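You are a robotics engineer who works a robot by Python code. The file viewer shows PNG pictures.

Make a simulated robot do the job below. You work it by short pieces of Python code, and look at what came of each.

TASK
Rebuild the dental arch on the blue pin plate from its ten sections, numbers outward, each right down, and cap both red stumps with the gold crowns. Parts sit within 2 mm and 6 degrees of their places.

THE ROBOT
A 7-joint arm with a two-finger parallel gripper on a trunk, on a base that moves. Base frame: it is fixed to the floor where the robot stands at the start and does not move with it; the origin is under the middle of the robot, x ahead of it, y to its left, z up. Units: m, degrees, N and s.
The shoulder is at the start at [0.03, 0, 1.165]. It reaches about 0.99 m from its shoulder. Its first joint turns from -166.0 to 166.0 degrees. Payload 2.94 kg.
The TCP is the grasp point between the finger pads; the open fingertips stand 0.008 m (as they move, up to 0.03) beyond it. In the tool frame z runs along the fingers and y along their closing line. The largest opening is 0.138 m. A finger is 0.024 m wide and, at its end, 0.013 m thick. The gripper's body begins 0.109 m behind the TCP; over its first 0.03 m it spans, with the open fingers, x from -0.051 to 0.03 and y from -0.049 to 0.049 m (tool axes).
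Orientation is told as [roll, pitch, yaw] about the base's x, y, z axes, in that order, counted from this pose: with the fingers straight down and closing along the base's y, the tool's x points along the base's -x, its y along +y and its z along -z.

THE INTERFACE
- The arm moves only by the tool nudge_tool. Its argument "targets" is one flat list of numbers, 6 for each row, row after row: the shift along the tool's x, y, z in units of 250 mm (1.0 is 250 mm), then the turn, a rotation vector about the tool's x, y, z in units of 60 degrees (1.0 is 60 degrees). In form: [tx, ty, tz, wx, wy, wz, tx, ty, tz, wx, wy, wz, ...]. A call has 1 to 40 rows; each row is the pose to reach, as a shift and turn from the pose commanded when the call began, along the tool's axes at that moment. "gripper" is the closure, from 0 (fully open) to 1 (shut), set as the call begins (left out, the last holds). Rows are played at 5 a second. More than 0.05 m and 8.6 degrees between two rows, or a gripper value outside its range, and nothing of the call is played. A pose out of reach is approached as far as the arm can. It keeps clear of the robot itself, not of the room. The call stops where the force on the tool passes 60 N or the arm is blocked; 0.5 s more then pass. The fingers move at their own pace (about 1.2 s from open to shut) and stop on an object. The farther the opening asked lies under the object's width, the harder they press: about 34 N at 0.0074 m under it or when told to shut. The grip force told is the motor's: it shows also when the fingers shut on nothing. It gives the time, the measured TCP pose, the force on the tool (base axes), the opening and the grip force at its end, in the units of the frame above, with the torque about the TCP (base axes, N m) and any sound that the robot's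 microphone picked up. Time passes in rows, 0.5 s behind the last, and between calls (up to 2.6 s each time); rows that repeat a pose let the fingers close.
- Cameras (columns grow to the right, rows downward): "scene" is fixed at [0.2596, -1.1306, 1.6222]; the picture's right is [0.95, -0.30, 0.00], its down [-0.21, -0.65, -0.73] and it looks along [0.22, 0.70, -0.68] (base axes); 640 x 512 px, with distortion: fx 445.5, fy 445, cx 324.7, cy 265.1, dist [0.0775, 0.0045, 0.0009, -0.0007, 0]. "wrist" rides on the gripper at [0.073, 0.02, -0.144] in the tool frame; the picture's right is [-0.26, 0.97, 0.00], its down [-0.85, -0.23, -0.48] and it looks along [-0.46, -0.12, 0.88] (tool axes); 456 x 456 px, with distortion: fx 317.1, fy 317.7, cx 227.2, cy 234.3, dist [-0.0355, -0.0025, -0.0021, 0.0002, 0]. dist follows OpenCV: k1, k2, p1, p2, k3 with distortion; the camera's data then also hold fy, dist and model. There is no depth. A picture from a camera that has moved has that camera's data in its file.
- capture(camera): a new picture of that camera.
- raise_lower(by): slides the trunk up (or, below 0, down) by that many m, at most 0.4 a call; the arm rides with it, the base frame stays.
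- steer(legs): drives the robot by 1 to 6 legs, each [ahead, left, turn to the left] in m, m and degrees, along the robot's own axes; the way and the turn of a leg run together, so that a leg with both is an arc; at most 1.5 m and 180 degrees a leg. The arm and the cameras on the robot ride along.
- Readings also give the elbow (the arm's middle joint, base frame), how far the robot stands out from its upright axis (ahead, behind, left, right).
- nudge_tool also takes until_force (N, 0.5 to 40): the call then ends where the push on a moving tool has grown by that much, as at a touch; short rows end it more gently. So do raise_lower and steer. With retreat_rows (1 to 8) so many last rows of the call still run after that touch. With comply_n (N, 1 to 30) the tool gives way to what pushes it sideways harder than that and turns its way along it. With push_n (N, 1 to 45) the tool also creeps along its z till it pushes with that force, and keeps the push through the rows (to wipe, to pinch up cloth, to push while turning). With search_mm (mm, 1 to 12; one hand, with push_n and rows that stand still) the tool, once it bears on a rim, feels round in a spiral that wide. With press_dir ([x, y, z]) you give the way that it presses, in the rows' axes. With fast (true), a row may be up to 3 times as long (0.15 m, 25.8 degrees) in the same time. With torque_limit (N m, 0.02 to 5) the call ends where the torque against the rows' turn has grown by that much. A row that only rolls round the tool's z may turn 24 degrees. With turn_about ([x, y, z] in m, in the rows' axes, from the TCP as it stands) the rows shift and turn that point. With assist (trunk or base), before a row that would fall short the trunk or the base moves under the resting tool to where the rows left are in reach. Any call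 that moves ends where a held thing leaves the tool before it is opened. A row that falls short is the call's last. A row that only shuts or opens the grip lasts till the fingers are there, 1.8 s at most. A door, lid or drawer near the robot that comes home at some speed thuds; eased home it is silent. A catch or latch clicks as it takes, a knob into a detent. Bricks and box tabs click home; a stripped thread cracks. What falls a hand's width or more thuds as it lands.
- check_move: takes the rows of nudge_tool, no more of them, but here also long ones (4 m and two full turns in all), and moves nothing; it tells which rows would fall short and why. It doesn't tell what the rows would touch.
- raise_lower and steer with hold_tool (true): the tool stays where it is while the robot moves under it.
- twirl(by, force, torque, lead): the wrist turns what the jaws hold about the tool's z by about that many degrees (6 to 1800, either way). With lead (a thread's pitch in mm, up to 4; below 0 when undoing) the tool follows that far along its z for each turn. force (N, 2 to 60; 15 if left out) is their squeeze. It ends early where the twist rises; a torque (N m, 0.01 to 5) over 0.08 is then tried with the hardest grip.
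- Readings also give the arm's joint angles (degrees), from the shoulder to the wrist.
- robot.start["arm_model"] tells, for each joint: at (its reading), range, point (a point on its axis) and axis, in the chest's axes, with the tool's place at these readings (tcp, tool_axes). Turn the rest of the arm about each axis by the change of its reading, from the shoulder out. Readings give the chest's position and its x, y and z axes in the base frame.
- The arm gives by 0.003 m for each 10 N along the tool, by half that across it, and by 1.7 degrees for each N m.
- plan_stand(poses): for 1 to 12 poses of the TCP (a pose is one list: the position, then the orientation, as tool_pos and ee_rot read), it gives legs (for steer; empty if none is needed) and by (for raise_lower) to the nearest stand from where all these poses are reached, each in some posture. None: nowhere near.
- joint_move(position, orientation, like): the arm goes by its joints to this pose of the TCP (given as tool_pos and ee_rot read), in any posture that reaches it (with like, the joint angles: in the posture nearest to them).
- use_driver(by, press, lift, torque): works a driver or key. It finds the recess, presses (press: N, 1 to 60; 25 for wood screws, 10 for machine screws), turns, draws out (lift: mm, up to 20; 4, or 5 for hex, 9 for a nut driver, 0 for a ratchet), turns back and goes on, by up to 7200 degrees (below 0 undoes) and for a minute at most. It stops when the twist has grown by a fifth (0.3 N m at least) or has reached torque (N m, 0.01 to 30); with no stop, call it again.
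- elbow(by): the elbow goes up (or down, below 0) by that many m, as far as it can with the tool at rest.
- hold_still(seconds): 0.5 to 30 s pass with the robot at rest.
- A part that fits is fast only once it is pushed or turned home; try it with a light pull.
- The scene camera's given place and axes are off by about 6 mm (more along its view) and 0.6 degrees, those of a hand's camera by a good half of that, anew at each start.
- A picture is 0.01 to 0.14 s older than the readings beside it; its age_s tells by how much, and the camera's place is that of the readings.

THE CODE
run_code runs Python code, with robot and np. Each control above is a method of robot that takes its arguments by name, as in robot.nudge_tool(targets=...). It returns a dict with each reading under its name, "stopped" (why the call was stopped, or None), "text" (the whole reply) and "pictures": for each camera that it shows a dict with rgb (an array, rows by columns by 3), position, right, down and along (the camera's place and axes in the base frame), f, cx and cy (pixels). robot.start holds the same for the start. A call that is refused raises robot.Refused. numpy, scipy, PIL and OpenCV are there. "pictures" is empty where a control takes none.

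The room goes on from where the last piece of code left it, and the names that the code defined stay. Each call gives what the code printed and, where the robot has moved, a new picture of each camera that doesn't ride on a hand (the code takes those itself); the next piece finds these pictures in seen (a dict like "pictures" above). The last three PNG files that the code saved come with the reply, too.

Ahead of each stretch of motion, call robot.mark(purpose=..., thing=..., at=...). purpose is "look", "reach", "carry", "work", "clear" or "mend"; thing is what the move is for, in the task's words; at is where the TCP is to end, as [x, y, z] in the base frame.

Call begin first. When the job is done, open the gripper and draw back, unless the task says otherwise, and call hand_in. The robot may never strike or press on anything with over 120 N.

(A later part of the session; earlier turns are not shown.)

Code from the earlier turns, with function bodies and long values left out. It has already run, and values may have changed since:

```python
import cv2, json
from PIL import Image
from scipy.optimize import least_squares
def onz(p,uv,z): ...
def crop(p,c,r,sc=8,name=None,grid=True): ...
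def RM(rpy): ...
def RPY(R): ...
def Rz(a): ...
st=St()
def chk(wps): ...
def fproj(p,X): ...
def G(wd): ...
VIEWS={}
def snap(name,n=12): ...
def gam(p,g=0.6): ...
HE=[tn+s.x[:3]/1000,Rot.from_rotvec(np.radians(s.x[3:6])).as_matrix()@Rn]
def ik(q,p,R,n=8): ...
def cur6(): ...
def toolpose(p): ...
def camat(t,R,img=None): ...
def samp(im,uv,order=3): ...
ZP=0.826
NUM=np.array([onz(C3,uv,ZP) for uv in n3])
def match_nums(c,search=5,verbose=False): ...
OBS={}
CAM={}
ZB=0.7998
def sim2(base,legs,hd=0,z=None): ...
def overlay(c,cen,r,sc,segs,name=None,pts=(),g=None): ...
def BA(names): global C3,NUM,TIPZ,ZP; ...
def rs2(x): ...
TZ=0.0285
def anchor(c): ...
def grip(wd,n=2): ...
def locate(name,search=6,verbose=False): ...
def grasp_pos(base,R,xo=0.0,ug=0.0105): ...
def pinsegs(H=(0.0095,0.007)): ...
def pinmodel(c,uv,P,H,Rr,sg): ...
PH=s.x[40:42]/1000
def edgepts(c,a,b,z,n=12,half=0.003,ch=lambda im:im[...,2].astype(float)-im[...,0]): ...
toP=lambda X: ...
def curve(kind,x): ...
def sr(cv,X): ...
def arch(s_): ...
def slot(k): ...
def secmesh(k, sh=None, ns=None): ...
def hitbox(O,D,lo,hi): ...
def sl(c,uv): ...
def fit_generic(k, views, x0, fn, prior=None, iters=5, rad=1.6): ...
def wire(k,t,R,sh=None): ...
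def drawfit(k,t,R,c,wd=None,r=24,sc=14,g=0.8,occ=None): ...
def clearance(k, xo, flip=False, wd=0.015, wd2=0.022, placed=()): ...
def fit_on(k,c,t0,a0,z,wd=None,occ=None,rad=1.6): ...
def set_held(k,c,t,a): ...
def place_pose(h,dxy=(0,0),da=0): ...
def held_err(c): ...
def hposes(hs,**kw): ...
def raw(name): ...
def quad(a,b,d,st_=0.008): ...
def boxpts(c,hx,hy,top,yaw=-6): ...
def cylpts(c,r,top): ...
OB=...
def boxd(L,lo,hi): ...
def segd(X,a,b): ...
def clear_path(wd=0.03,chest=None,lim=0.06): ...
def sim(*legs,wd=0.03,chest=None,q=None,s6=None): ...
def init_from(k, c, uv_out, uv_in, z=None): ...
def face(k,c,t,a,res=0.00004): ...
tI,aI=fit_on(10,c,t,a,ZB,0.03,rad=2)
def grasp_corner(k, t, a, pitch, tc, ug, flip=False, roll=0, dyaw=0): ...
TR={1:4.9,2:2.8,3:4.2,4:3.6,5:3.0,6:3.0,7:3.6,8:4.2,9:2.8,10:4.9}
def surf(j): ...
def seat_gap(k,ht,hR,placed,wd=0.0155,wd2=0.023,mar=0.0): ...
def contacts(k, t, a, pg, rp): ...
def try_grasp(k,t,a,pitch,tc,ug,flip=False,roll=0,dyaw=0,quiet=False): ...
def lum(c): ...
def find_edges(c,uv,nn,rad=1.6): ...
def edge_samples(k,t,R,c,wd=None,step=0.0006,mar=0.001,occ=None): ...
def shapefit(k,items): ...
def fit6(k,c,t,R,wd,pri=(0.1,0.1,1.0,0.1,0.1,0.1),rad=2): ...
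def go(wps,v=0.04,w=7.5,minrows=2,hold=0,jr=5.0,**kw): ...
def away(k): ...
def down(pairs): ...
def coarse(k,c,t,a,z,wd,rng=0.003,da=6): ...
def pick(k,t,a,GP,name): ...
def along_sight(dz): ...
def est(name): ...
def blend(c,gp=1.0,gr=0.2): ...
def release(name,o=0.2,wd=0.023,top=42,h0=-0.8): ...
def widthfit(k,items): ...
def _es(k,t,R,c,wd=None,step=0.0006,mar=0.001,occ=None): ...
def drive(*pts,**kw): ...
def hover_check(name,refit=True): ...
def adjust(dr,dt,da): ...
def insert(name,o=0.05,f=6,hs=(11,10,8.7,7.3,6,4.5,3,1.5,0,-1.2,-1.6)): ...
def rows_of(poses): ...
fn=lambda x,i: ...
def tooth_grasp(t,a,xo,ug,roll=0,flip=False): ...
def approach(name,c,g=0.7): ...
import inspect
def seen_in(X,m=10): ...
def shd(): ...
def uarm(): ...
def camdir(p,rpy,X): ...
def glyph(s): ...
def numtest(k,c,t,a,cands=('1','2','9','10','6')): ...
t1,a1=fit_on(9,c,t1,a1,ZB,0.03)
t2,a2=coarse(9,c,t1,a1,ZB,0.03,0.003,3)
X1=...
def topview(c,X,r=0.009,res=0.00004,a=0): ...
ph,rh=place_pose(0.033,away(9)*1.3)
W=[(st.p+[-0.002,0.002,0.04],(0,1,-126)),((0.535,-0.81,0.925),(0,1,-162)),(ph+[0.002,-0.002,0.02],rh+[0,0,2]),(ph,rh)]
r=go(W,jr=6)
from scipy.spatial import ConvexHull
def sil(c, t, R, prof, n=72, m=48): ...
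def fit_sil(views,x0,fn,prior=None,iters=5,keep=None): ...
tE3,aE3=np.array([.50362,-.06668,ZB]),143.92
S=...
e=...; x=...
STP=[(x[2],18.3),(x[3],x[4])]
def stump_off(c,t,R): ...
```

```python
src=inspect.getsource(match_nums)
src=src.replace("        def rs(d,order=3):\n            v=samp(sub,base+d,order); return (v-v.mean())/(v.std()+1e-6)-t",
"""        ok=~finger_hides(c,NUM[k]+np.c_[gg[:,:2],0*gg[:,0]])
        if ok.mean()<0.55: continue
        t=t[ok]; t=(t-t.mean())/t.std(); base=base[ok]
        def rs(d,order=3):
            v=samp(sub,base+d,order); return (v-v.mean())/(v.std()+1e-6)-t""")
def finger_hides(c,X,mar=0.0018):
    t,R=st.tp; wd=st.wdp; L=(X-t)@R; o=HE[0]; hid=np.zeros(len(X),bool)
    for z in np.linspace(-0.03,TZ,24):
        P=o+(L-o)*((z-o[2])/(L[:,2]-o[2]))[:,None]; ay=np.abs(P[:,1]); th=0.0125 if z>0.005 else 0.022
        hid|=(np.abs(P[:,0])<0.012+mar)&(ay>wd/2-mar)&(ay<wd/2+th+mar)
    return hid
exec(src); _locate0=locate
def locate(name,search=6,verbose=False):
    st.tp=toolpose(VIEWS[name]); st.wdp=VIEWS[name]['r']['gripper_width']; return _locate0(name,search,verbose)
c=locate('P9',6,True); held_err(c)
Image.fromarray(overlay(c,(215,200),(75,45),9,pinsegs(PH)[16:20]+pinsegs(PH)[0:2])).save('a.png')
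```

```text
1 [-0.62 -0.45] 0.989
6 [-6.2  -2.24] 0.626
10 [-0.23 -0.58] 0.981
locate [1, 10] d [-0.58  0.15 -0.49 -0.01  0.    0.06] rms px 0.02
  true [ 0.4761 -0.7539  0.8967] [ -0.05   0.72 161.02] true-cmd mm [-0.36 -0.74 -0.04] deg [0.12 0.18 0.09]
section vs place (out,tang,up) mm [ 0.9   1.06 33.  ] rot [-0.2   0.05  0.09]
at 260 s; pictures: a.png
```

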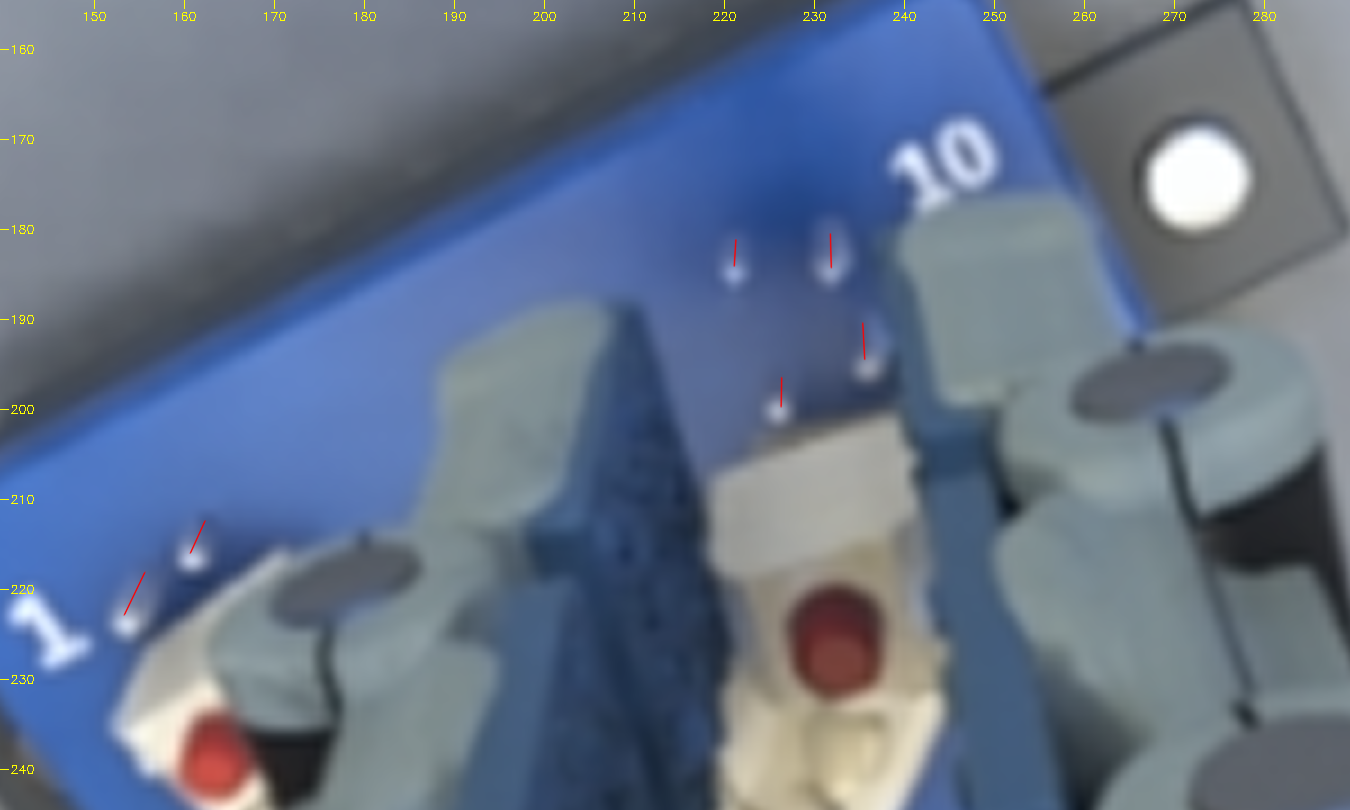

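```python
c=approach('P9b',c)
Image.fromarray(overlay(c,(210,215),(80,45),9,pinsegs(PH)[16:20]+pinsegs(PH)[0:2])).save('a.png')
```

```text
t 261.3 stop None pos [0.4762, -0.752, 0.8744] rot [0.0, 0.8, 161.0] F [-0.6, -0.7, 0.5] T [0.0, -0.03, -0.02] w 0.0152 gf 23.7 q [21.1, 60.0, -46.8, 106.7, 65.0, 44.7, 87.4] base [0.2279, -0.3249, -6.3] chest [0.2264, -0.3266, 1.2259]
   > joints allow a turn about the tool's z of: [90.0, -360.0]
   > stops so far: 2
   meas-cmd mm [ 0.9  0.6 -0.8]
locate [1] d [-1.14 -0.2   0.01  0.    0.    0.01] rms px 0.0
  true [ 0.4746 -0.7521  0.8747] [ -0.03   0.74 161.  ] true-cmd mm [-0.71  0.54 -0.49] deg [0.09 0.17 0.07]
section vs place (out,tang,up) mm [-0.28 -0.91 11.04] rot [-0.19  0.03  0.07]
at 261 s; pictures: scene, a.png
```

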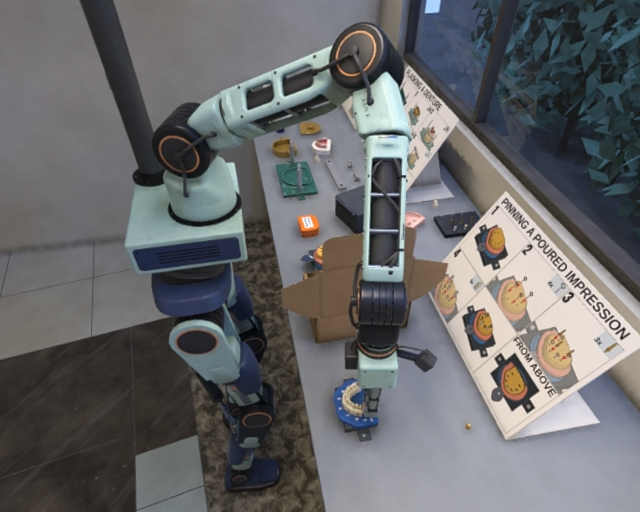

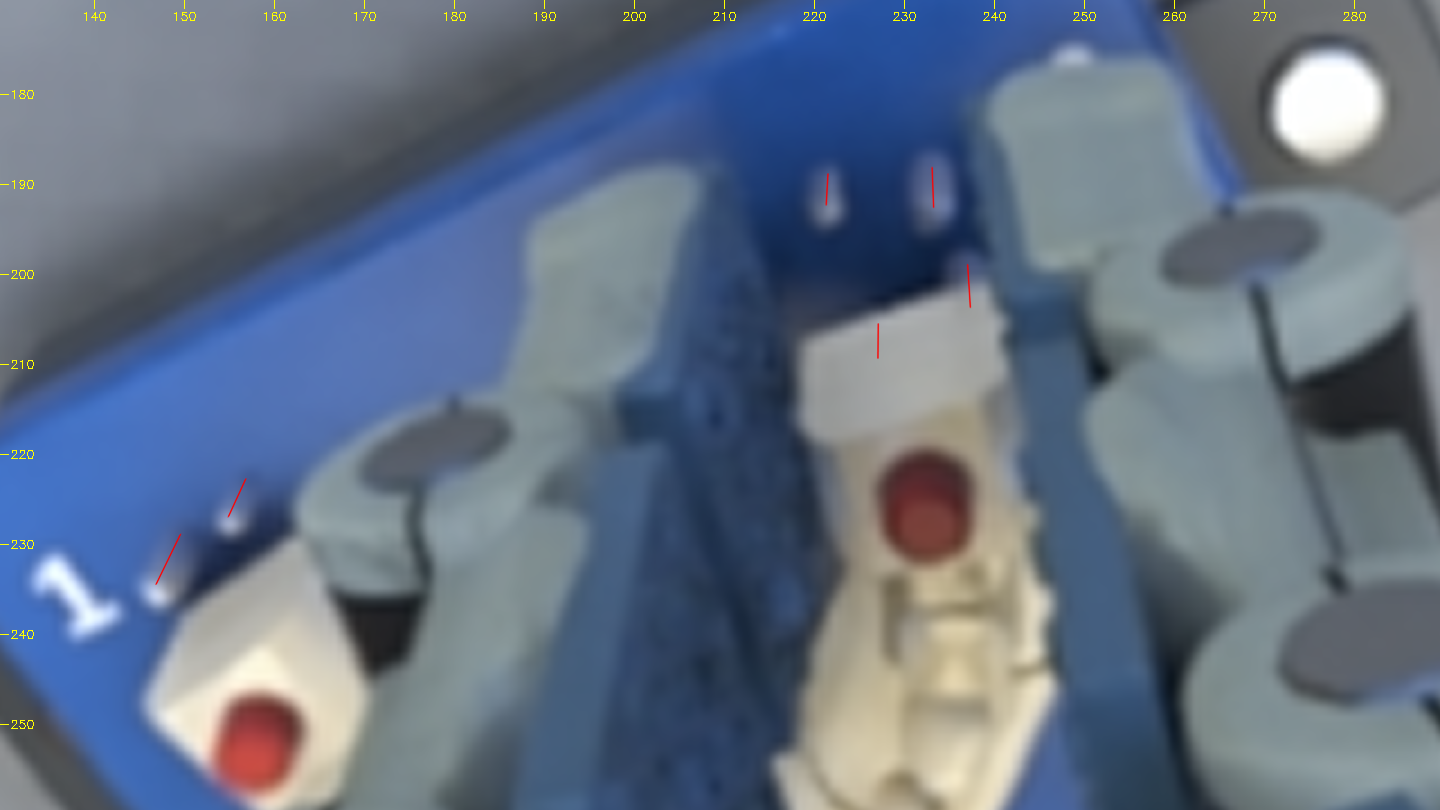

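```python
def blob(c,uv,r,ch=0):
    uv=np.array(uv,float)
    for _ in range(4):
        g=np.mgrid[-r:r+.01:.25,-r:r+.01:.25].reshape(2,-1).T; g=g[np.linalg.norm(g,axis=1)<=r]; v=samp(c['rgb'][...,ch].astype(float),uv+g); lo,hi=np.percentile(v,15),np.percentile(v,95)
        w=np.clip((v-lo)/(hi-lo)*2.5-0.9,0,1); uv=uv+(g*w[:,None]).sum(0)/w.sum()
    return uv
B0=onz(CAM['P9'],blob(CAM['P9'],(272.5,174.5),8.5),0.806)
obs=[]
for n_ in('W3','P9','P2','P2b','P2d','P3d','P5','P5d','P7','P7e','P4d','P6d'):
    u=fproj(CAM[n_],B0)[0]
    if (u>12).all() and (u<444).all(): obs.append((n_,u))
Image.fromarray(np.hstack([overlay(CAM[n_],u,12,5,[],pts=[B0]) for n_,u in obs])).save('a.png'); print([o[0] for o in obs],B0)
def relocate(name,marks,pz=0.6):
    p=VIEWS[name]; t,R=toolpose(p); o=OBS.get(name,{}); X=np.array([NUM[k] for k in o]+[m[0] for m in marks]); U=np.array(list(o.values())+[m[1] for m in marks]); sg=np.array([0.1]*len(o)+[m[2] for m in marks])[:,None]
    def mk(d):
        t2=t+d[:3]/1000;R2=cv2.Rodrigues(np.radians(d[3:]))[0]@R; c=camat(t2,R2,p['rgb']); c.update(t=t2,R=R2); return c
    s_=least_squares(lambda d:np.r_[((fproj(mk(d),X)-U)/sg).ravel(),d/[3,3,pz,0.08,0.08,0.2]],np.zeros(6),loss='soft_l1',f_scale=2); c=mk(s_.x); CAM[name]=c
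    print('d',s_.x.round(2),'res',(fproj(c,X)-U).round(2).tolist()); return c
c9=CAM['P9']; MK=[(B0,8.5,0.12)]+[(onz(c9,blob(c9,u,2.5),ZP+h),2.5,0.3) for u,h in(((221,184.6),.0075),((160.8,216.5),.0075),((153.5,224),.01))]
c=relocate('P9b',[(X,blob(c,fproj(c,X)[0],r_*1.08),sg) for X,r_,sg in MK]); held_err(c); print(stump_off(c,slot(2)[0],Rz(slot(2)[1])))
```

```text
['W3', 'P9', 'P2', 'P2b', 'P2d', 'P3d', 'P5', 'P5d', 'P7', 'P7e', 'P4d', 'P6d'] [ 0.4561 -0.78    0.806 ]
d [-0.94 -0.5   0.68 -0.05 -0.01  0.07] res [[-0.0, -0.04], [0.09, -0.07], [-0.57, 1.1], [-0.11, 0.19], [0.06, 0.04]]
section vs place (out,tang,up) mm [-0.03 -0.62 11.7 ] rot [-0.17 -0.01  0.13]
(array([-0.0829,  0.1553]), np.float64(0.17788543466283713))
at 261 s; pictures: a.png
```

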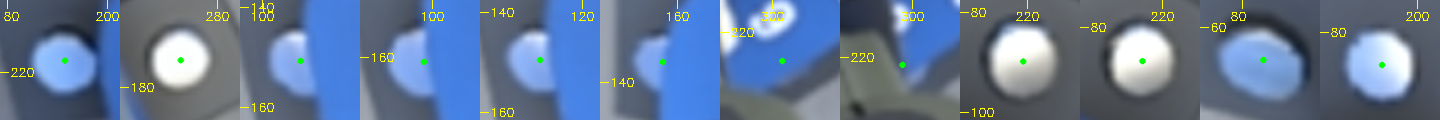

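```python
blend(c,0.85); c=insert('P9c',o=0.05,f=5,hs=(11.3,10.5,9.5,8.5,7.3,6,4.5,3,1.5,0,-1.2,-1.6))
MK=[MK[0]]+MK[2:]
c=relocate('P9c',[(X,blob(c,fproj(c,X)[0],r_*1.12),sg) for X,r_,sg in MK]); t_,R_=held_err(c); print(stump_off(c,t_,R_))
```

```text
t 263.9 stop None pos [0.4752, -0.7531, 0.8612] rot [0.0, 1.0, 161.0] F [-2.8, 0.8, 2.9] T [0.04, 0.1, 0.05] w 0.0152 gf 24.5 q [22.0, 61.2, -45.3, 106.3, 66.4, 43.4, 86.4] base [0.2279, -0.3249, -6.3] chest [0.2261, -0.3264, 1.2259]
   > joints allow a turn about the tool's z of: [90.0, -360.0]
   > stops so far: 2
   meas-cmd mm [-0.1 -0.5 -0.9]
locate [1] d [-1.85  0.64  0.03  0.    0.    0.01] rms px 0.0
  true [ 0.4746 -0.7519  0.8615] [  0.02   1.01 160.98] true-cmd mm [-0.68  0.75 -0.59] deg [-0.05 -0.07  0.05]
section vs place (out,tang,up) mm [-0.46 -0.78 -2.21] rot [ 0.08 -0.02  0.05]
d [-2.03  0.48  0.52 -0.03  0.   -0.2 ] res [[0.02, -0.11], [0.03, 0.01], [-0.17, 0.42], [-0.21, 0.65]]
section vs place (out,tang,up) mm [-0.27 -0.89 -1.72] rot [ 0.09 -0.05 -0.16]
(array([-0.4052, -0.0594]), np.float64(0.2102546557213015))
at 264 s; pictures: scene, a.png
```

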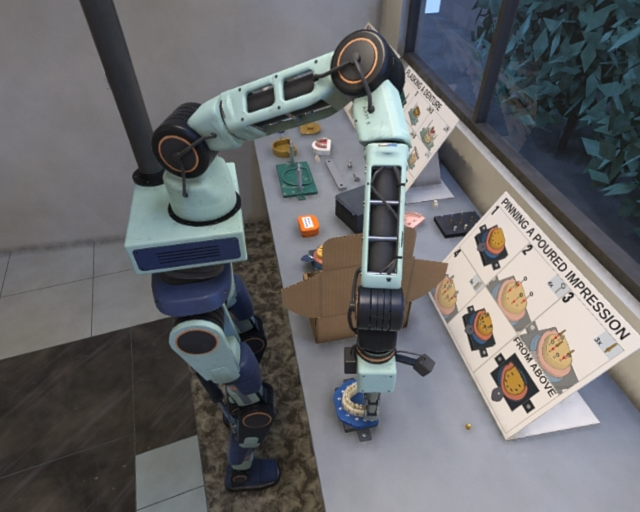

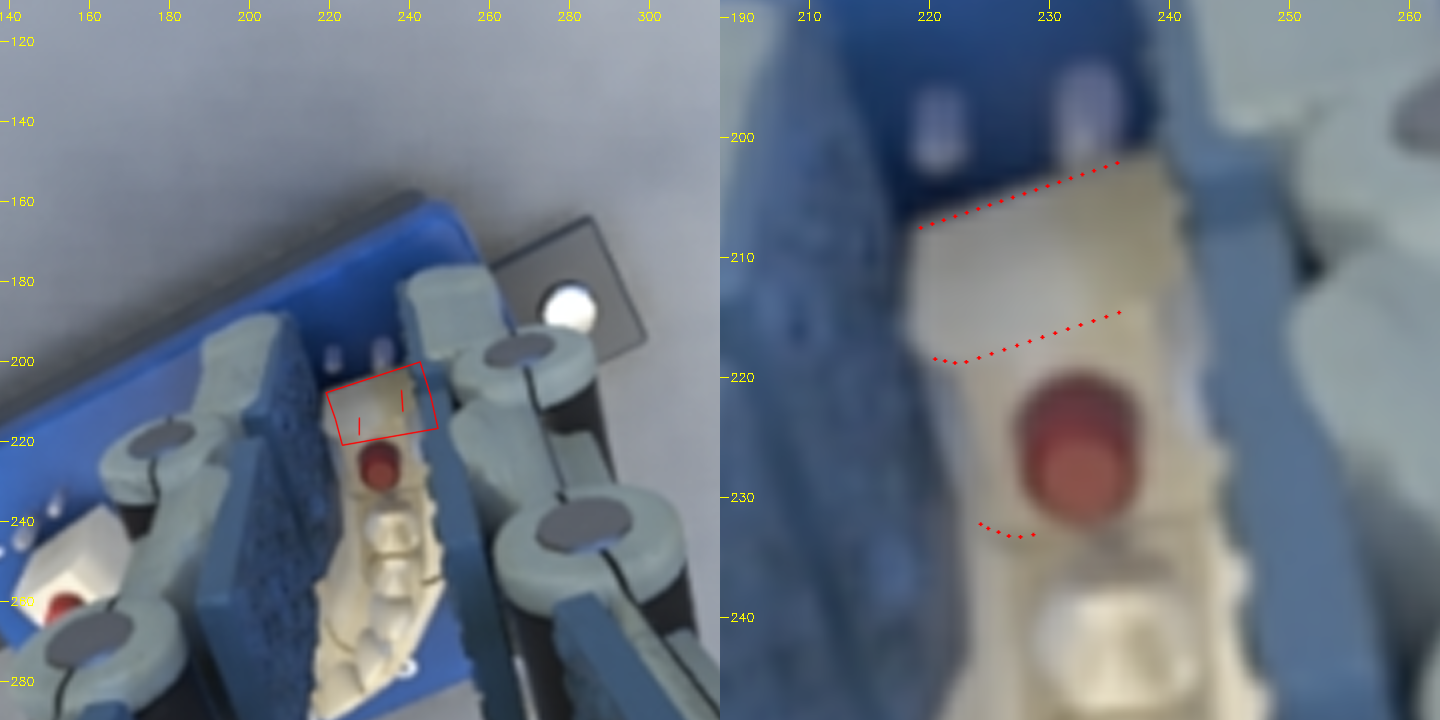

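```python
c=release('P9d',o=0.05,h0=-1.4); print(stump_off(c,slot(9)[0],Rz(slot(9)[1])))
```

```text
t 266.4 stop None pos [0.4766, -0.7533, 0.9045] rot [0.0, 1.2, 161.0] F [0.1, -0.1, 0.0] T [-0.03, -0.03, 0.01] w 0.0228 gf 0.1 q [19.7, 56.5, -49.1, 107.8, 61.9, 46.5, 89.1] base [0.2279, -0.3249, -6.3] chest [0.2265, -0.3266, 1.2259]
   > joints allow a turn about the tool's z of: [90.0, -360.0]
   > stops so far: 2
   meas-cmd mm [ 1.3 -0.7 -1.2]
locate [1, 10] d [-1.16  0.13  0.39  0.01  0.   -0.05] rms px 0.01
  true [ 0.4755 -0.753   0.9053] [  0.05   1.14 160.95] true-cmd mm [ 0.18 -0.32 -0.39] deg [-0.12 -0.18  0.02]
(array([-0.333 ,  0.1875]), np.float64(0.08805299468279323))
at 266 s; pictures: scene, a.png
```

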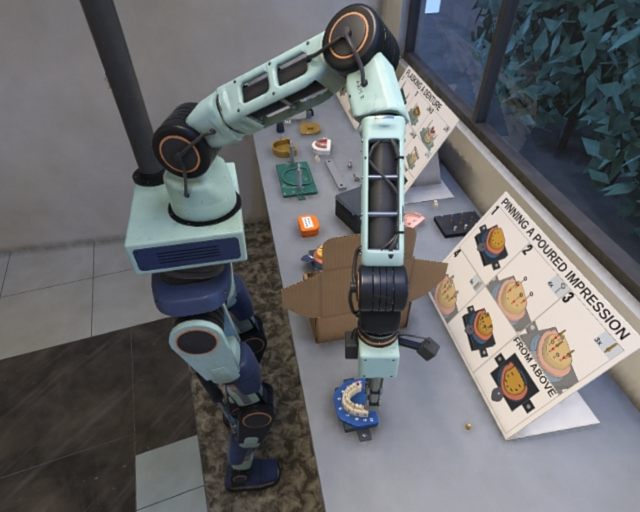

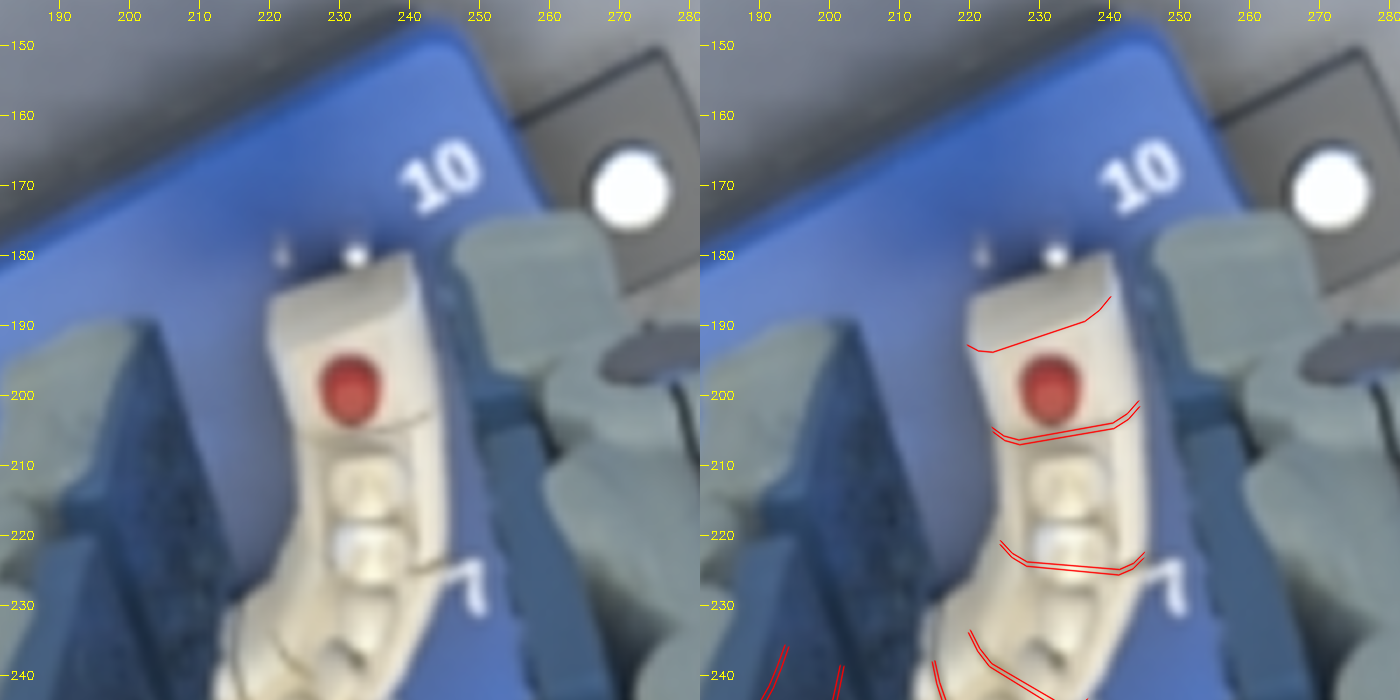

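```python
def sideview(c,X,r=0.009,res=0.00005):
    d=c['position']-X; d/=np.linalg.norm(d); e=np.cross([0,0,1],d); e/=np.linalg.norm(e); f=np.cross(d,e)
    u,v=np.meshgrid(np.arange(-r,r,res),np.arange(r,-r,-res)); P=X+u.reshape(-1,1)*e+v.reshape(-1,1)*f
    uv=fproj(c,P).reshape(*u.shape,2).astype(np.float32); o=cv2.remap(c['rgb'],uv[...,0],uv[...,1],cv2.INTER_LANCZOS4)
    for i in np.arange(0,2*r-1e-6,0.001): j=int(i/res); o[:6,j]=o[j,:6]=(255,255,0)
    return o
def lab(o,s): cv2.putText(o,s,(10,o.shape[0]-10),0,0.6,(255,0,0),2); return o
sI=sorted(seen_in(tI+[0,0,0.02]),key=lambda s:s[2]); print(sI)
X2=np.array([0.97,-0.398,0.804]); s2=sorted(seen_in(X2),key=lambda s:s[2]); print(s2)
Image.fromarray(np.vstack([np.hstack([lab(sideview(CAM[n],X1),n) for n in('B4','P4c','P2c','P8d')]),np.hstack([lab(sideview(CAM[s[0]],tI+[0,0,0.016],0.018,0.0001),s[0]) for s in sI[:4]])])).save('a.png')
Image.fromarray(np.vstack([np.hstack([lab(sideview(CAM[s[0]],X2,0.06,0.0005),s[0]) for s in (s2*3)[i:i+6]]) for i in(0,6)])).save('b.png')
```

```text
[('J3', array([219., 111.]), np.float64(0.148), 178, 67), ('J2', array([226., 104.]), np.float64(0.176), -177, 67), ('J1', array([286., 130.]), np.float64(0.207), -141, 50), ('E1', array([118., 425.]), np.float64(0.598), 169, 18), ('V2', array([ 76., 320.]), np.float64(0.612), 166, 41), ('V1', array([299., 230.]), np.float64(0.624), -165, 60), ('E0', array([289., 291.]), np.float64(0.677), -161, 45), ('W1', array([310., 361.]), np.float64(0.841), -178, 38), ('P4c', array([354., 295.]), np.float64(0.887), -136, 7), ('P4b', array([353., 290.]), np.float64(0.888), -136, 7), ('P4', array([349., 283.]), np.float64(0.89), -136, 9), ('P4d', array([350., 280.]), np.float64(0.892), -136, 9), ('B1', array([305., 383.]), np.float64(1.016), -128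, 7), ('W0', array([429., 443.]), np.float64(1.02), -164, 24)]
[('V1', array([182., 259.]), np.float64(0.668), 154, 56), ('E0', array([173., 292.]), np.float64(0.698), 169, 45), ('P4c', array([265., 294.]), np.float64(0.769), -151, 9), ('P4b', array([264., 289.]), np.float64(0.77), -151, 10), ('P4', array([260., 282.]), np.float64(0.772), -151, 11), ('P4d', array([262., 278.]), np.float64(0.775), -151, 12), ('B1', array([233., 379.]), np.float64(0.864), -139, 9), ('W1', array([217., 380.]), np.float64(0.9), 163, 37)]
at 266 s; pictures: a.png, b.png
```

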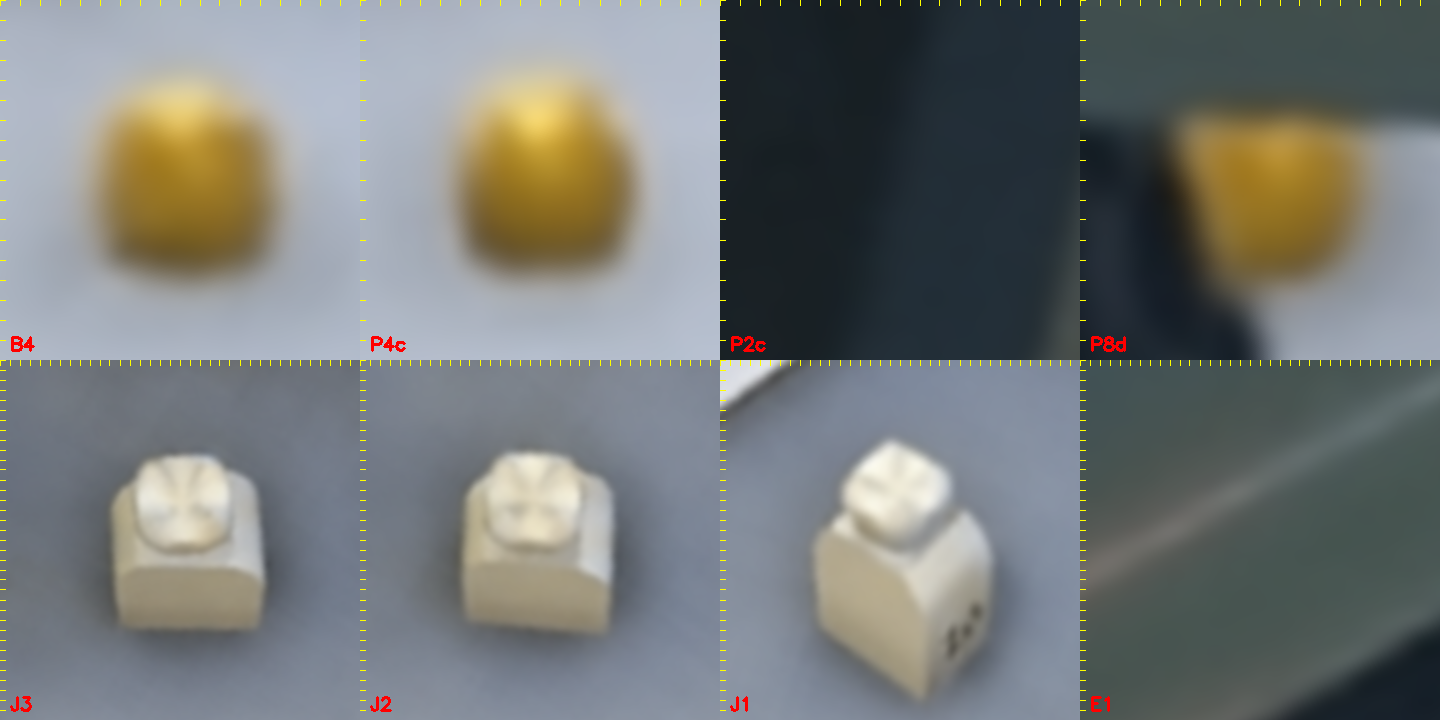

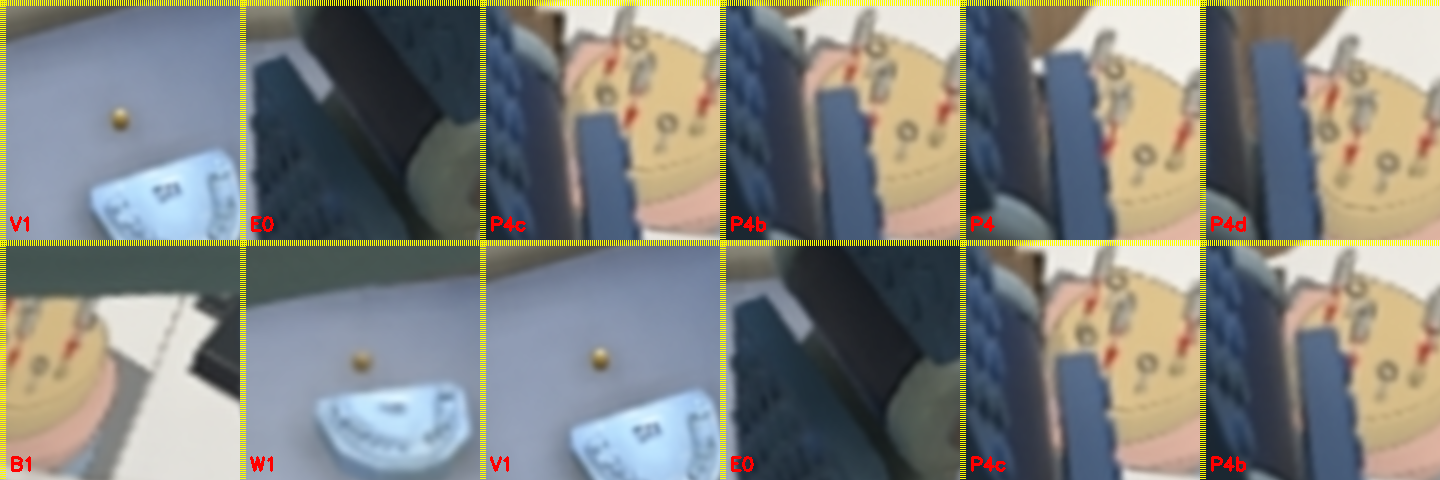

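```python
for n_ in('J1','J2','J3','P7','P7b','P7c','P7d','H3','H4'): print(n_,CAM[n_].get('t'),RPY(CAM[n_]['R']).round(1),VIEWS[n_]['r']['gripper_width'],np.round(VIEWS[n_]['r']['joint angles']))
for k_ in('poster2','stand2','poster1','pinblock','pink','bluecast','wall','blackbox','box','denture','green','post1','post2','brass'): print(k_,OB[k_].min(0).round(3),OB[k_].max(0).round(3),len(OB[k_]))
P=OB['poster2']; 
for z in(0.81,0.9,0.95,1.0,1.05,1.1,1.15): m=np.abs(P[:,2]-z)<0.012; print(P[m][P[m][:,1].argmin()].round(3) if m.any() else None)
Image.fromarray(np.hstack([CAM[n_]['rgb'] for n_ in('J1','J2','V1')])).save('a.png'); print(TR)
```

```text
J1 [ 0.9552 -0.195   0.8846] [  0.1 -26.8  27.7] 0.03 [ 10.  68.  38.  78. -55.  24.  13.]
J2 [ 0.9739 -0.183   0.8639] [  9.2 -15.9 -16.7] 0.0261 [ -2.  72.  29.  62. -42.  36.  48.]
J3 [ 0.9835 -0.1793  0.8382] [  9.1 -15.8 -17.6] 0.0151 [ -4.  77.  28.  56. -41.  37.  48.]
P7 [ 0.4528 -0.7409  0.894 ] [  9.  -15.9 127. ] 0.0151 [  96.   79.   67.   94.  -76.   85. -142.]
P7b [ 0.4566 -0.7432  0.8772] [  9.  -15.9 126.4] 0.0151 [  95.   80.   66.   92.  -77.   84. -141.]
P7c [ 0.4549 -0.7413  0.8755] [  8.9 -15.9 126.5] 0.0151 [  95.   80.   66.   93.  -77.   83. -141.]
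P7d [ 0.4551 -0.7414  0.8649] [  9.4 -15.7 126.3] 0.0151 [  94.   81.   64.   92.  -78.   82. -141.]
H3 [0.5095 0.3415 0.8475] [-13.8   0.3  79.9] 0.0081 [-48.  68.  32.  79. -61.  50.  22.]
H4 [0.5065 0.3415 0.8923] [-13.8   0.3  79.9] 0.0081 [-46.  63.  35.  82. -60.  53.  20.]
poster2 [ 0.834 -0.124  0.803] [1.035 0.325 1.062] 2184
stand2 [ 0.96 -0.08  0.8 ] [1.025 0.273 1.   ] 1215
poster1 [ 0.708 -0.878  0.803] [ 0.9   -0.45   1.065] 2067
pinblock [ 0.897 -0.315  0.8  ] [ 1.035 -0.212  0.837] 864
pink [ 0.812 -0.238  0.8  ] [ 0.878 -0.172  0.825] 224
bluecast [ 0.886 -0.435  0.8  ] [ 0.948 -0.361  0.822] 224
wall [ 0.97 -1.05  0.8 ] [1.15 0.7  1.5 ] 5712
blackbox [ 0.63  -0.203  0.8  ] [ 0.76  -0.067  0.875] 884
box [ 0.429 -0.564  0.8  ] [ 0.657 -0.4    0.89 ] 1808
denture [0.675 0.255 0.8  ] [0.765 0.345 0.845] 288
green [0.506 0.03  0.8  ] [0.638 0.24  0.812] 668
post1 [0.552 0.053 0.8  ] [0.566 0.067 0.91 ] 544
post2 [0.57 0.21 0.8 ] [0.584 0.224 0.91 ] 544
brass [0.533 0.297 0.8  ] [0.617 0.379 0.822] 756
[ 0.842 -0.108  0.817]
[ 0.896 -0.114  0.905]
[ 0.928 -0.117  0.96 ]
[ 0.957 -0.12   1.007]
[ 0.986 -0.123  1.055]
None
None
{1: 4.9, 2: 2.8, 3: 4.2, 4: 3.6, 5: 3.0, 6: 3.0, 7: 3.6, 8: 4.2, 9: 2.8, 10: 4.9}
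at 266 s; pictures: a.png
```

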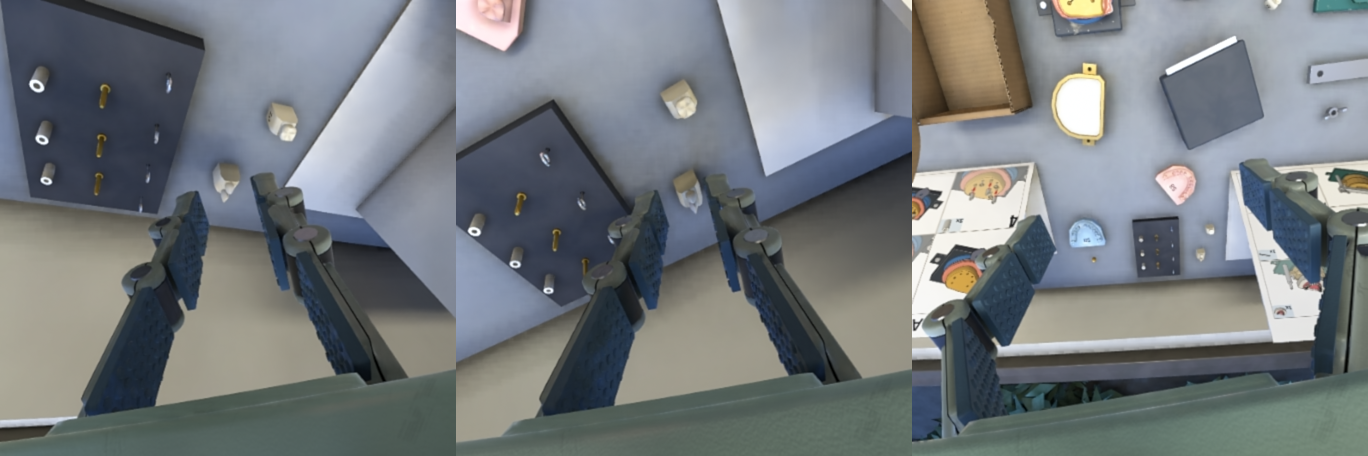

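```python
ch,Ca=np.array(st.r['chest position']),np.array(st.r['chest axes']).T
def pose_clear(p,rpy,wd,q0,lim=0.05):
    q=np.array(q0,float)
    for _ in range(25): q=ik(q,Ca.T@(p-ch),Ca.T@RM(rpy))
    st.Y=np.tile(np.r_[p,rpy],(150,1)); st.Q=np.tile(q,(150,1)); print('   q',q.round(),end=''); clear_path(wd,None,lim)
for flip,pitch,roll in [(True,-10,14),(True,-10,18),(True,-16,16),(True,-25,14),(False,10,-14),(False,10,-18),(False,18,-15),(False,25,-14),(False,35,-10)]:
    pg,rp,ht,hR=try_grasp(10,tI,aI,pitch,0.0035*(1 if flip else -1),0.0095,flip,roll,0)
    pose_clear(pg,rp,0.025,[-4,77,28,56,-41,37,30 if flip else -150])
```

```text
(-10, 0.0035, 0.0095, 14, 0) width 16.1  t-4.4..-3.3 u13.7..14.3 t-2.7..4.0 u8.0..9.0 stands high by {9: -1.8}
   q [  1.  80.  38.  54. -35.  44.  19.]   clear: {'pinblock': (0.024, 'finger', 149), 'poster2': (0.021, 'finger', 0)}
(-10, 0.0035, 0.0095, 18, 0) width 16.4  t-4.4..-3.3 u13.7..14.8 t-3.2..2.1 u7.1..8.0 stands high by {9: -1.3}
   q [  4.  81.  42.  55. -33.  43.  15.]   clear: {'pinblock': (0.019, 'finger', 149), 'poster2': (0.028, 'finger', 0)}
(-16, 0.0035, 0.0095, 16, 0) width 16.3  t-4.4..-3.5 u13.7..14.4 t-3.0..4.0 u7.6..9.4 stands high by {9: -0.5}
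   q [  5.  76.  37.  65. -37.  31.  21.]   clear: {'pinblock': (0.02, 'finger', 0), 'poster2': (0.023, 'finger', 149)}
(-25, 0.0035, 0.0095, 14, 0) width 16.1  t-4.4..-3.8 u13.2..14.3 t-2.7..3.8 u8.0..10.9 stands high by {9: -0.0}
   q [  1.  70.  27.  78. -45.  14.  35.]   clear: {'pink': (0.046, 'finger', 0), 'pinblock': (0.02, 'finger', 149), 'poster2': (0.018, 'finger', 149), 'blackbox': (0.045, 'cam', 149)}
(10, -0.0035, 0.0095, -14, 0) width 16.1  t-2.7..4.0 u8.0..9.0 t-4.4..-3.3 u13.7..14.3 stands high by {9: -1.8}
   q [   1.   80.   38.   54.  -35.   44. -161.]   clear: {'pinblock': (0.024, 'finger', 149), 'poster2': (0.021, 'finger', 0), 'wall': (0.022, 'cam', 149)}
(10, -0.0035, 0.0095, -18, 0) width 16.4  t-3.2..2.1 u7.1..8.0 t-4.4..-3.3 u13.7..14.8 stands high by {9: -1.3}
   q [   4.   81.   42.   54.  -33.   43. -165.]   clear: {'pinblock': (0.019, 'finger', 149), 'poster2': (0.028, 'finger', 0), 'wall': (0.019, 'cam', 0)}
(18, -0.0035, 0.0095, -15, 0) width 16.2  t-2.4..4.0 u8.0..9.9 t-4.4..-3.5 u13.2..14.4 stands high by {9: -0.8}
   q [   4.   75.   35.   68.  -39.   28. -155.]   clear: {'pinblock': (0.021, 'finger', 149), 'poster2': (0.021, 'finger', 149), 'wall': (0.044, 'cam', 0)}
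(25, -0.0035, 0.0095, -14, 0) width 16.1  t-2.7..3.8 u8.0..10.9 t-4.4..-3.8 u13.2..14.3 stands high by {9: -0.0}
   q [   1.   70.   27.   78.  -45.   14. -145.]   clear: {'pink': (0.046, 'finger', 0), 'pinblock': (0.02, 'finger', 149), 'poster2': (0.018, 'finger', 149)}
(35, -0.0035, 0.0095, -10, 0) width 15.8  t-3.0..4.0 u8.5..13.2 t-4.4..-3.8 u13.2..14.1 stands high by {8: -2.5, 9: 0.5}
   q [ -24.   65.   -6.   88.  -39.  -11. -127.]   clear: {'pink': (0.038, 'finger', 0), 'pinblock': (0.024, 'finger', 0), 'poster2': (0.012, 'finger', 149)}
at 266 s; pictures: none, as the robot has not moved
```

```python
for dy in(-1.5,-2.2):
    for ug in(0.0095,0.0102): try_grasp(10,tI,aI,-10,0.003,ug,True,13,dy)
GP=dict(pitch=-10,tc=0.003,ug=0.0098,flip=True,roll=13,dyaw=-2.0)
pg,rp,ht,hR=try_grasp(10,tI,aI,**GP); ax=RM(rp)[:,2]; print(pg,rp)
W=[((0.485,-0.75,0.99),(0,1,-192)),((0.53,-0.71,1.15),(0,0,-160)),((0.63,-0.56,1.23),(0,0,-105)),((0.79,-0.34,1.14),(5,-6,-35)),((0.89,-0.225,0.98),(12,-10,-3)),(pg-0.06*ax,rp),(pg-0.03*ax,rp)]
sim(W,wd=0.025); print(uarm(),shd()); chk(W)
```

```text
(-10, 0.003, 0.0095, 13, -1.5) width 15.9  t-3.8..4.4 u13.2..14.3 t-3.0..0.8 u8.0..8.5 stands high by {9: -4.0}
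(-10, 0.003, 0.0102, 13, -1.5) width 15.8  t-3.5..4.4 u13.2..14.2 t-3.0..2.1 u8.5..9.4 stands high by {}
(-10, 0.003, 0.0095, 13, -2.2) width 15.9  t-3.5..4.4 u13.2..14.2 t-3.2..0.8 u8.0..8.5 stands high by {}
(-10, 0.003, 0.0102, 13, -2.2) width 15.7  t-3.5..4.4 u13.7..14.2 t-3.2..1.9 u9.0..9.4 stands high by {}
(-10, 0.003, 0.0098, 13, -2.0) width 15.8  t-3.5..4.4 u13.2..14.2 t-3.2..1.6 u8.5..9.0 stands high by {}
[ 0.9434 -0.1608  0.8391] [ 13.     -10.      -0.7539]
38 rows q [-21.  70. -11.  59.  32.  43. -11.] margin [133.  48.  82.  39. 102.  41.  81.] elbow [ 0.6  -0.25  1.32] err 0.0
   clear: {'poster2': (0.019, 'finger', 148), 'pinblock': (0.033, 'finger', 149), 'pink': (0.056, 'tip', 148), 'stand2': (0.059, 'finger', 149)}
{'lid': np.float64(0.179), 'poster1': np.float64(0.405), 'poster2': np.float64(0.442)} 0.424
38 rows
every row is in reach
at 266 s; pictures: scene
```

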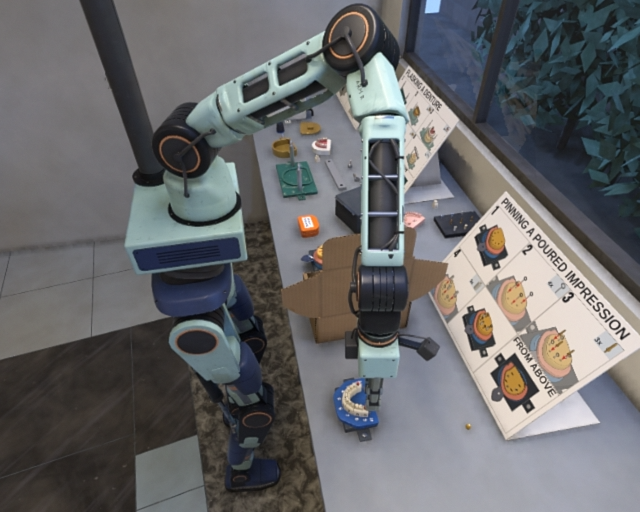

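```python
robot.mark(purpose='reach',thing='arch section 10',at=pg.tolist())
r=go(W,gripper=G(0.026))
V=snap('I1'); c=est('I1')
t2,a2=coarse(10,c,tI,aI,ZB,0.026,0.004,3)
Image.fromarray(np.hstack([cv2.resize(V['rgb'],(720,720),interpolation=cv2.INTER_CUBIC),drawfit(10,t2,Rz(a2),c,0.026,30,12)])).save('a.png')
```

```text
t 274.5 stop None pos [0.9399, -0.1674, 0.8673] rot [13.0, -9.8, -0.5] F [0.4, 0.0, -0.6] T [0.01, -0.02, 0.03] w 0.0253 gf 0.0 q [-20.2, 69.9, -10.2, 59.3, 30.6, 42.6, -10.2] base [0.2279, -0.3249, -6.3] chest [0.2265, -0.3267, 1.2263]
   > joints allow a turn about the tool's z of: [190.0, -200.0]
   > stops so far: 2
   meas-cmd mm [ 1.6  0.1 -0.5]
dz read -0.32 gain 0.92 dxy [ 1.8 -1.2] drot [0.02 0.21 0.19]
fit [ 938.4  -153.98  -89.56] rms 0.22 n 79 sd [0.06 0.05 0.54]
at 275 s; pictures: scene, a.png
```

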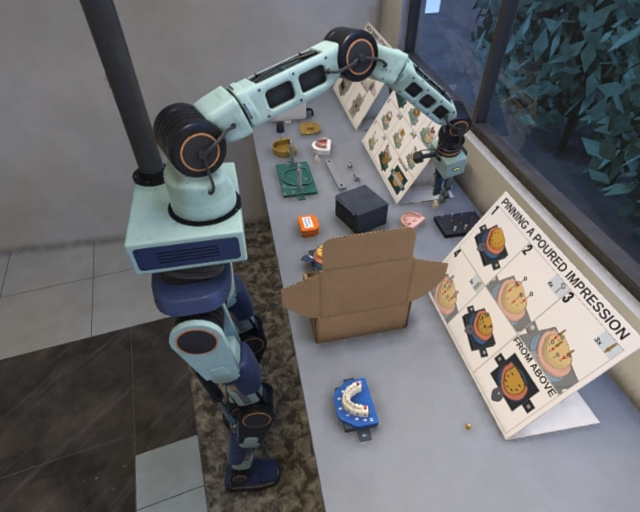

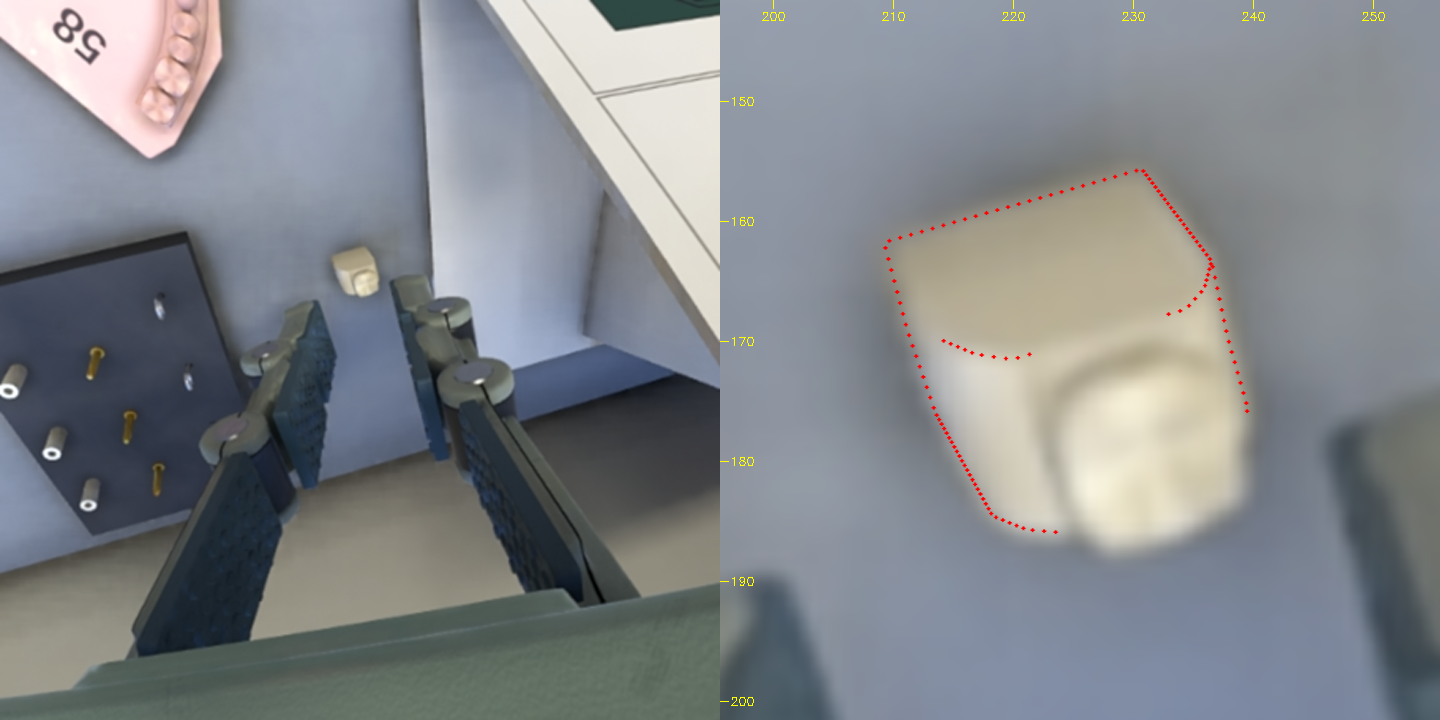

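```python
GP=dict(pitch=-10,tc=0.0032,ug=0.0098,flip=True,roll=12.5,dyaw=-1.9)
c=pick(10,t2,(a2+aI)/2,GP,'I2')
```

```text
(-10, 0.0032, 0.0098, 12.5, -1.9) width 15.8  t-3.8..4.4 u13.2..14.2 t-3.2..1.1 u8.5..9.0 stands high by {9: -3.5}
t 277.1 stop None pos [0.9428, -0.1582, 0.8384] rot [12.3, -10.1, -1.0] F [1.0, -0.3, 1.3] T [0.0, 0.01, -0.01] w 0.016 gf 24.2 q [-21.2, 73.8, -10.5, 56.1, 30.4, 41.4, -8.4] base [0.2279, -0.3249, -6.3] chest [0.2264, -0.3267, 1.2263]
   > mean force: [-0.1, 0.0, -0.01]
   > joints allow a turn about the tool's z of: [190.0, -200.0]
   > stops so far: 2
   meas-cmd mm [ 0.9  1.8 -0.7]
dz read -0.74 gain 0.49 dxy [0.5 0.9] drot [-0.14 -0.07 -0.01]
fit [ 938.39 -154.07  -90.7 ] rms 0.21 n 52 sd [0.05 0.07 0.65]
fit6 [-0.16  0.07 -0.18 -0.15  1.05  0.42] rms 0.19 n 51 sd [0.13 0.25 0.49 0.81 0.91 0.77]
in hand [ 0.0103 -0.0024  0.0381] planned [ 0.0103 -0.0024  0.0385] yaw vs plan [-0.07  0.14 -1.53] {9: -3.3}
at 277 s; pictures: scene, a.png
```

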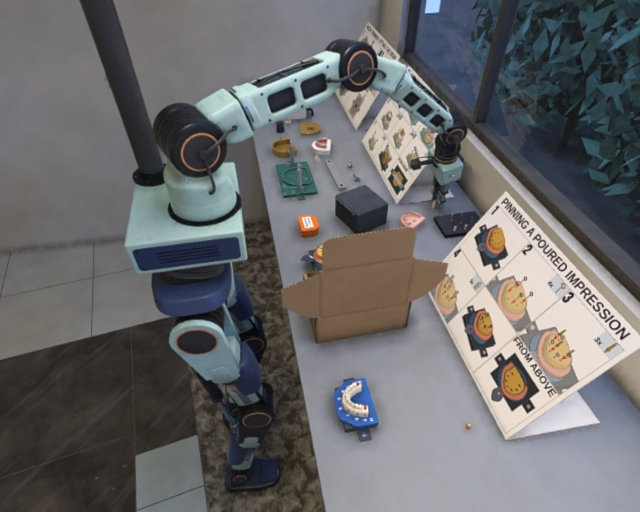

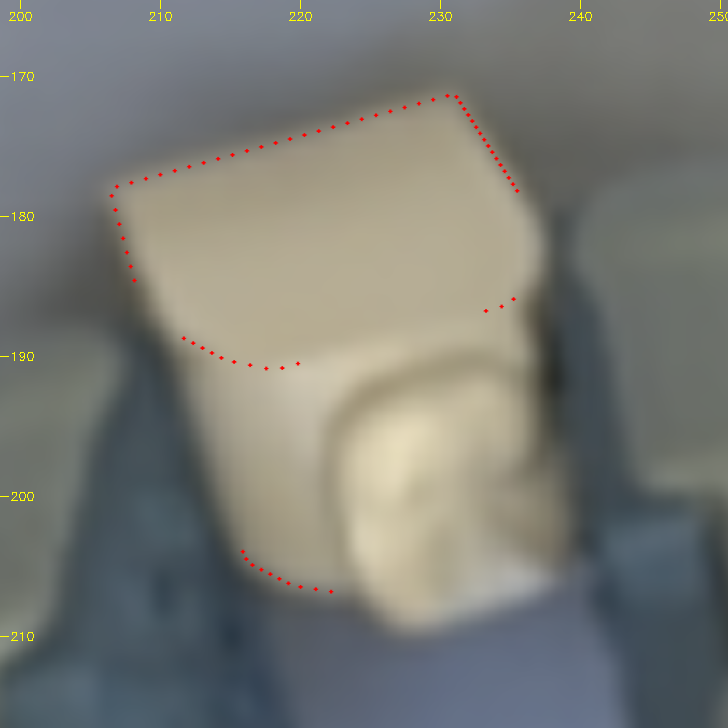

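```python
st.pyaw=-11
ph,rh=place_pose(0.033,away(10)*1.3); print(ph,rh); r6=cur6()
W=[(st.p-0.05*st.R[:,2]+[0,-0.002,0],r6[3:]),((0.89,-0.235,0.98),(12,-10,-3)),((0.78,-0.38,1.15),(10,-8,-6)),((0.63,-0.56,1.245),(8,-7,-9)),((0.515,-0.73,1.16),(10,-9,-11)),(ph+[0.002,-0.002,0.07],rh),(ph,rh)]
sim(W,wd=0.016); print(shd()); chk(W); assert shd()>0.225
robot.mark(purpose='carry',thing='arch section 10',at=place_pose(0)[0].tolist())
r=go(W)
if not r['stopped']: c=hover_check('P10'); fit6(10,c,c['t']+c['R']@st.ht,c['R']@st.hR,st.r['gripper_width'])
```

```text
[ 0.4808 -0.759   0.8981] [ 12.3576 -10.0687 -10.9136]
36 rows q [ 46.  52. -25. 100.  48.  49. -97.] margin [118.  44. 110.  47. 116.  42.  75.] elbow [ 0.43 -0.58  1.43] err 0.0
   clear: {'pink': (0.053, 'finger', 0), 'stand2': (0.052, 'finger', 0), 'pinblock': (0.026, 'finger', 0), 'poster2': (0.017, 'finger', 0)}
0.325
36 rows
every row is in reach
t 284.8 stop None pos [0.4815, -0.7588, 0.8984] rot [12.5, -10.0, -10.9] F [-1.1, 0.5, 0.5] T [0.0, 0.0, 0.01] w 0.016 gf 23.7 q [45.1, 51.8, -25.9, 99.8, 48.9, 49.6, -97.7] base [0.2279, -0.325, -6.3] chest [0.2264, -0.3266, 1.2255]
   > joints allow a turn about the tool's z of: [280.0, -150.0]
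   > stops so far: 2
   meas-cmd mm [0.7 0.2 0.3]
locate [4, 5, 6, 7, 8, 9, 10] d [-0.19 -0.26 -0.16  0.01 -0.   -0.04] rms px 0.04
  true [ 0.4817 -0.7588  0.8983] [ 12.53  -9.95 -10.92] true-cmd mm [0.97 0.26 0.15] deg [0.18 0.09 0.02]
section vs place (out,tang,up) mm [-0.45  2.12 33.17] rot [-0.12  0.17  0.02]
in-hand refit [ 0.06 -0.01  0.17] 0.24 43 [0.08 0.07 0.76]
fit6 [ 0.09 -0.56  0.09 -1.68  2.67 -3.03] rms 0.36 n 47 sd [0.11 0.23 0.42 0.5  0.9  0.76]
at 285 s; pictures: scene, a.png
```

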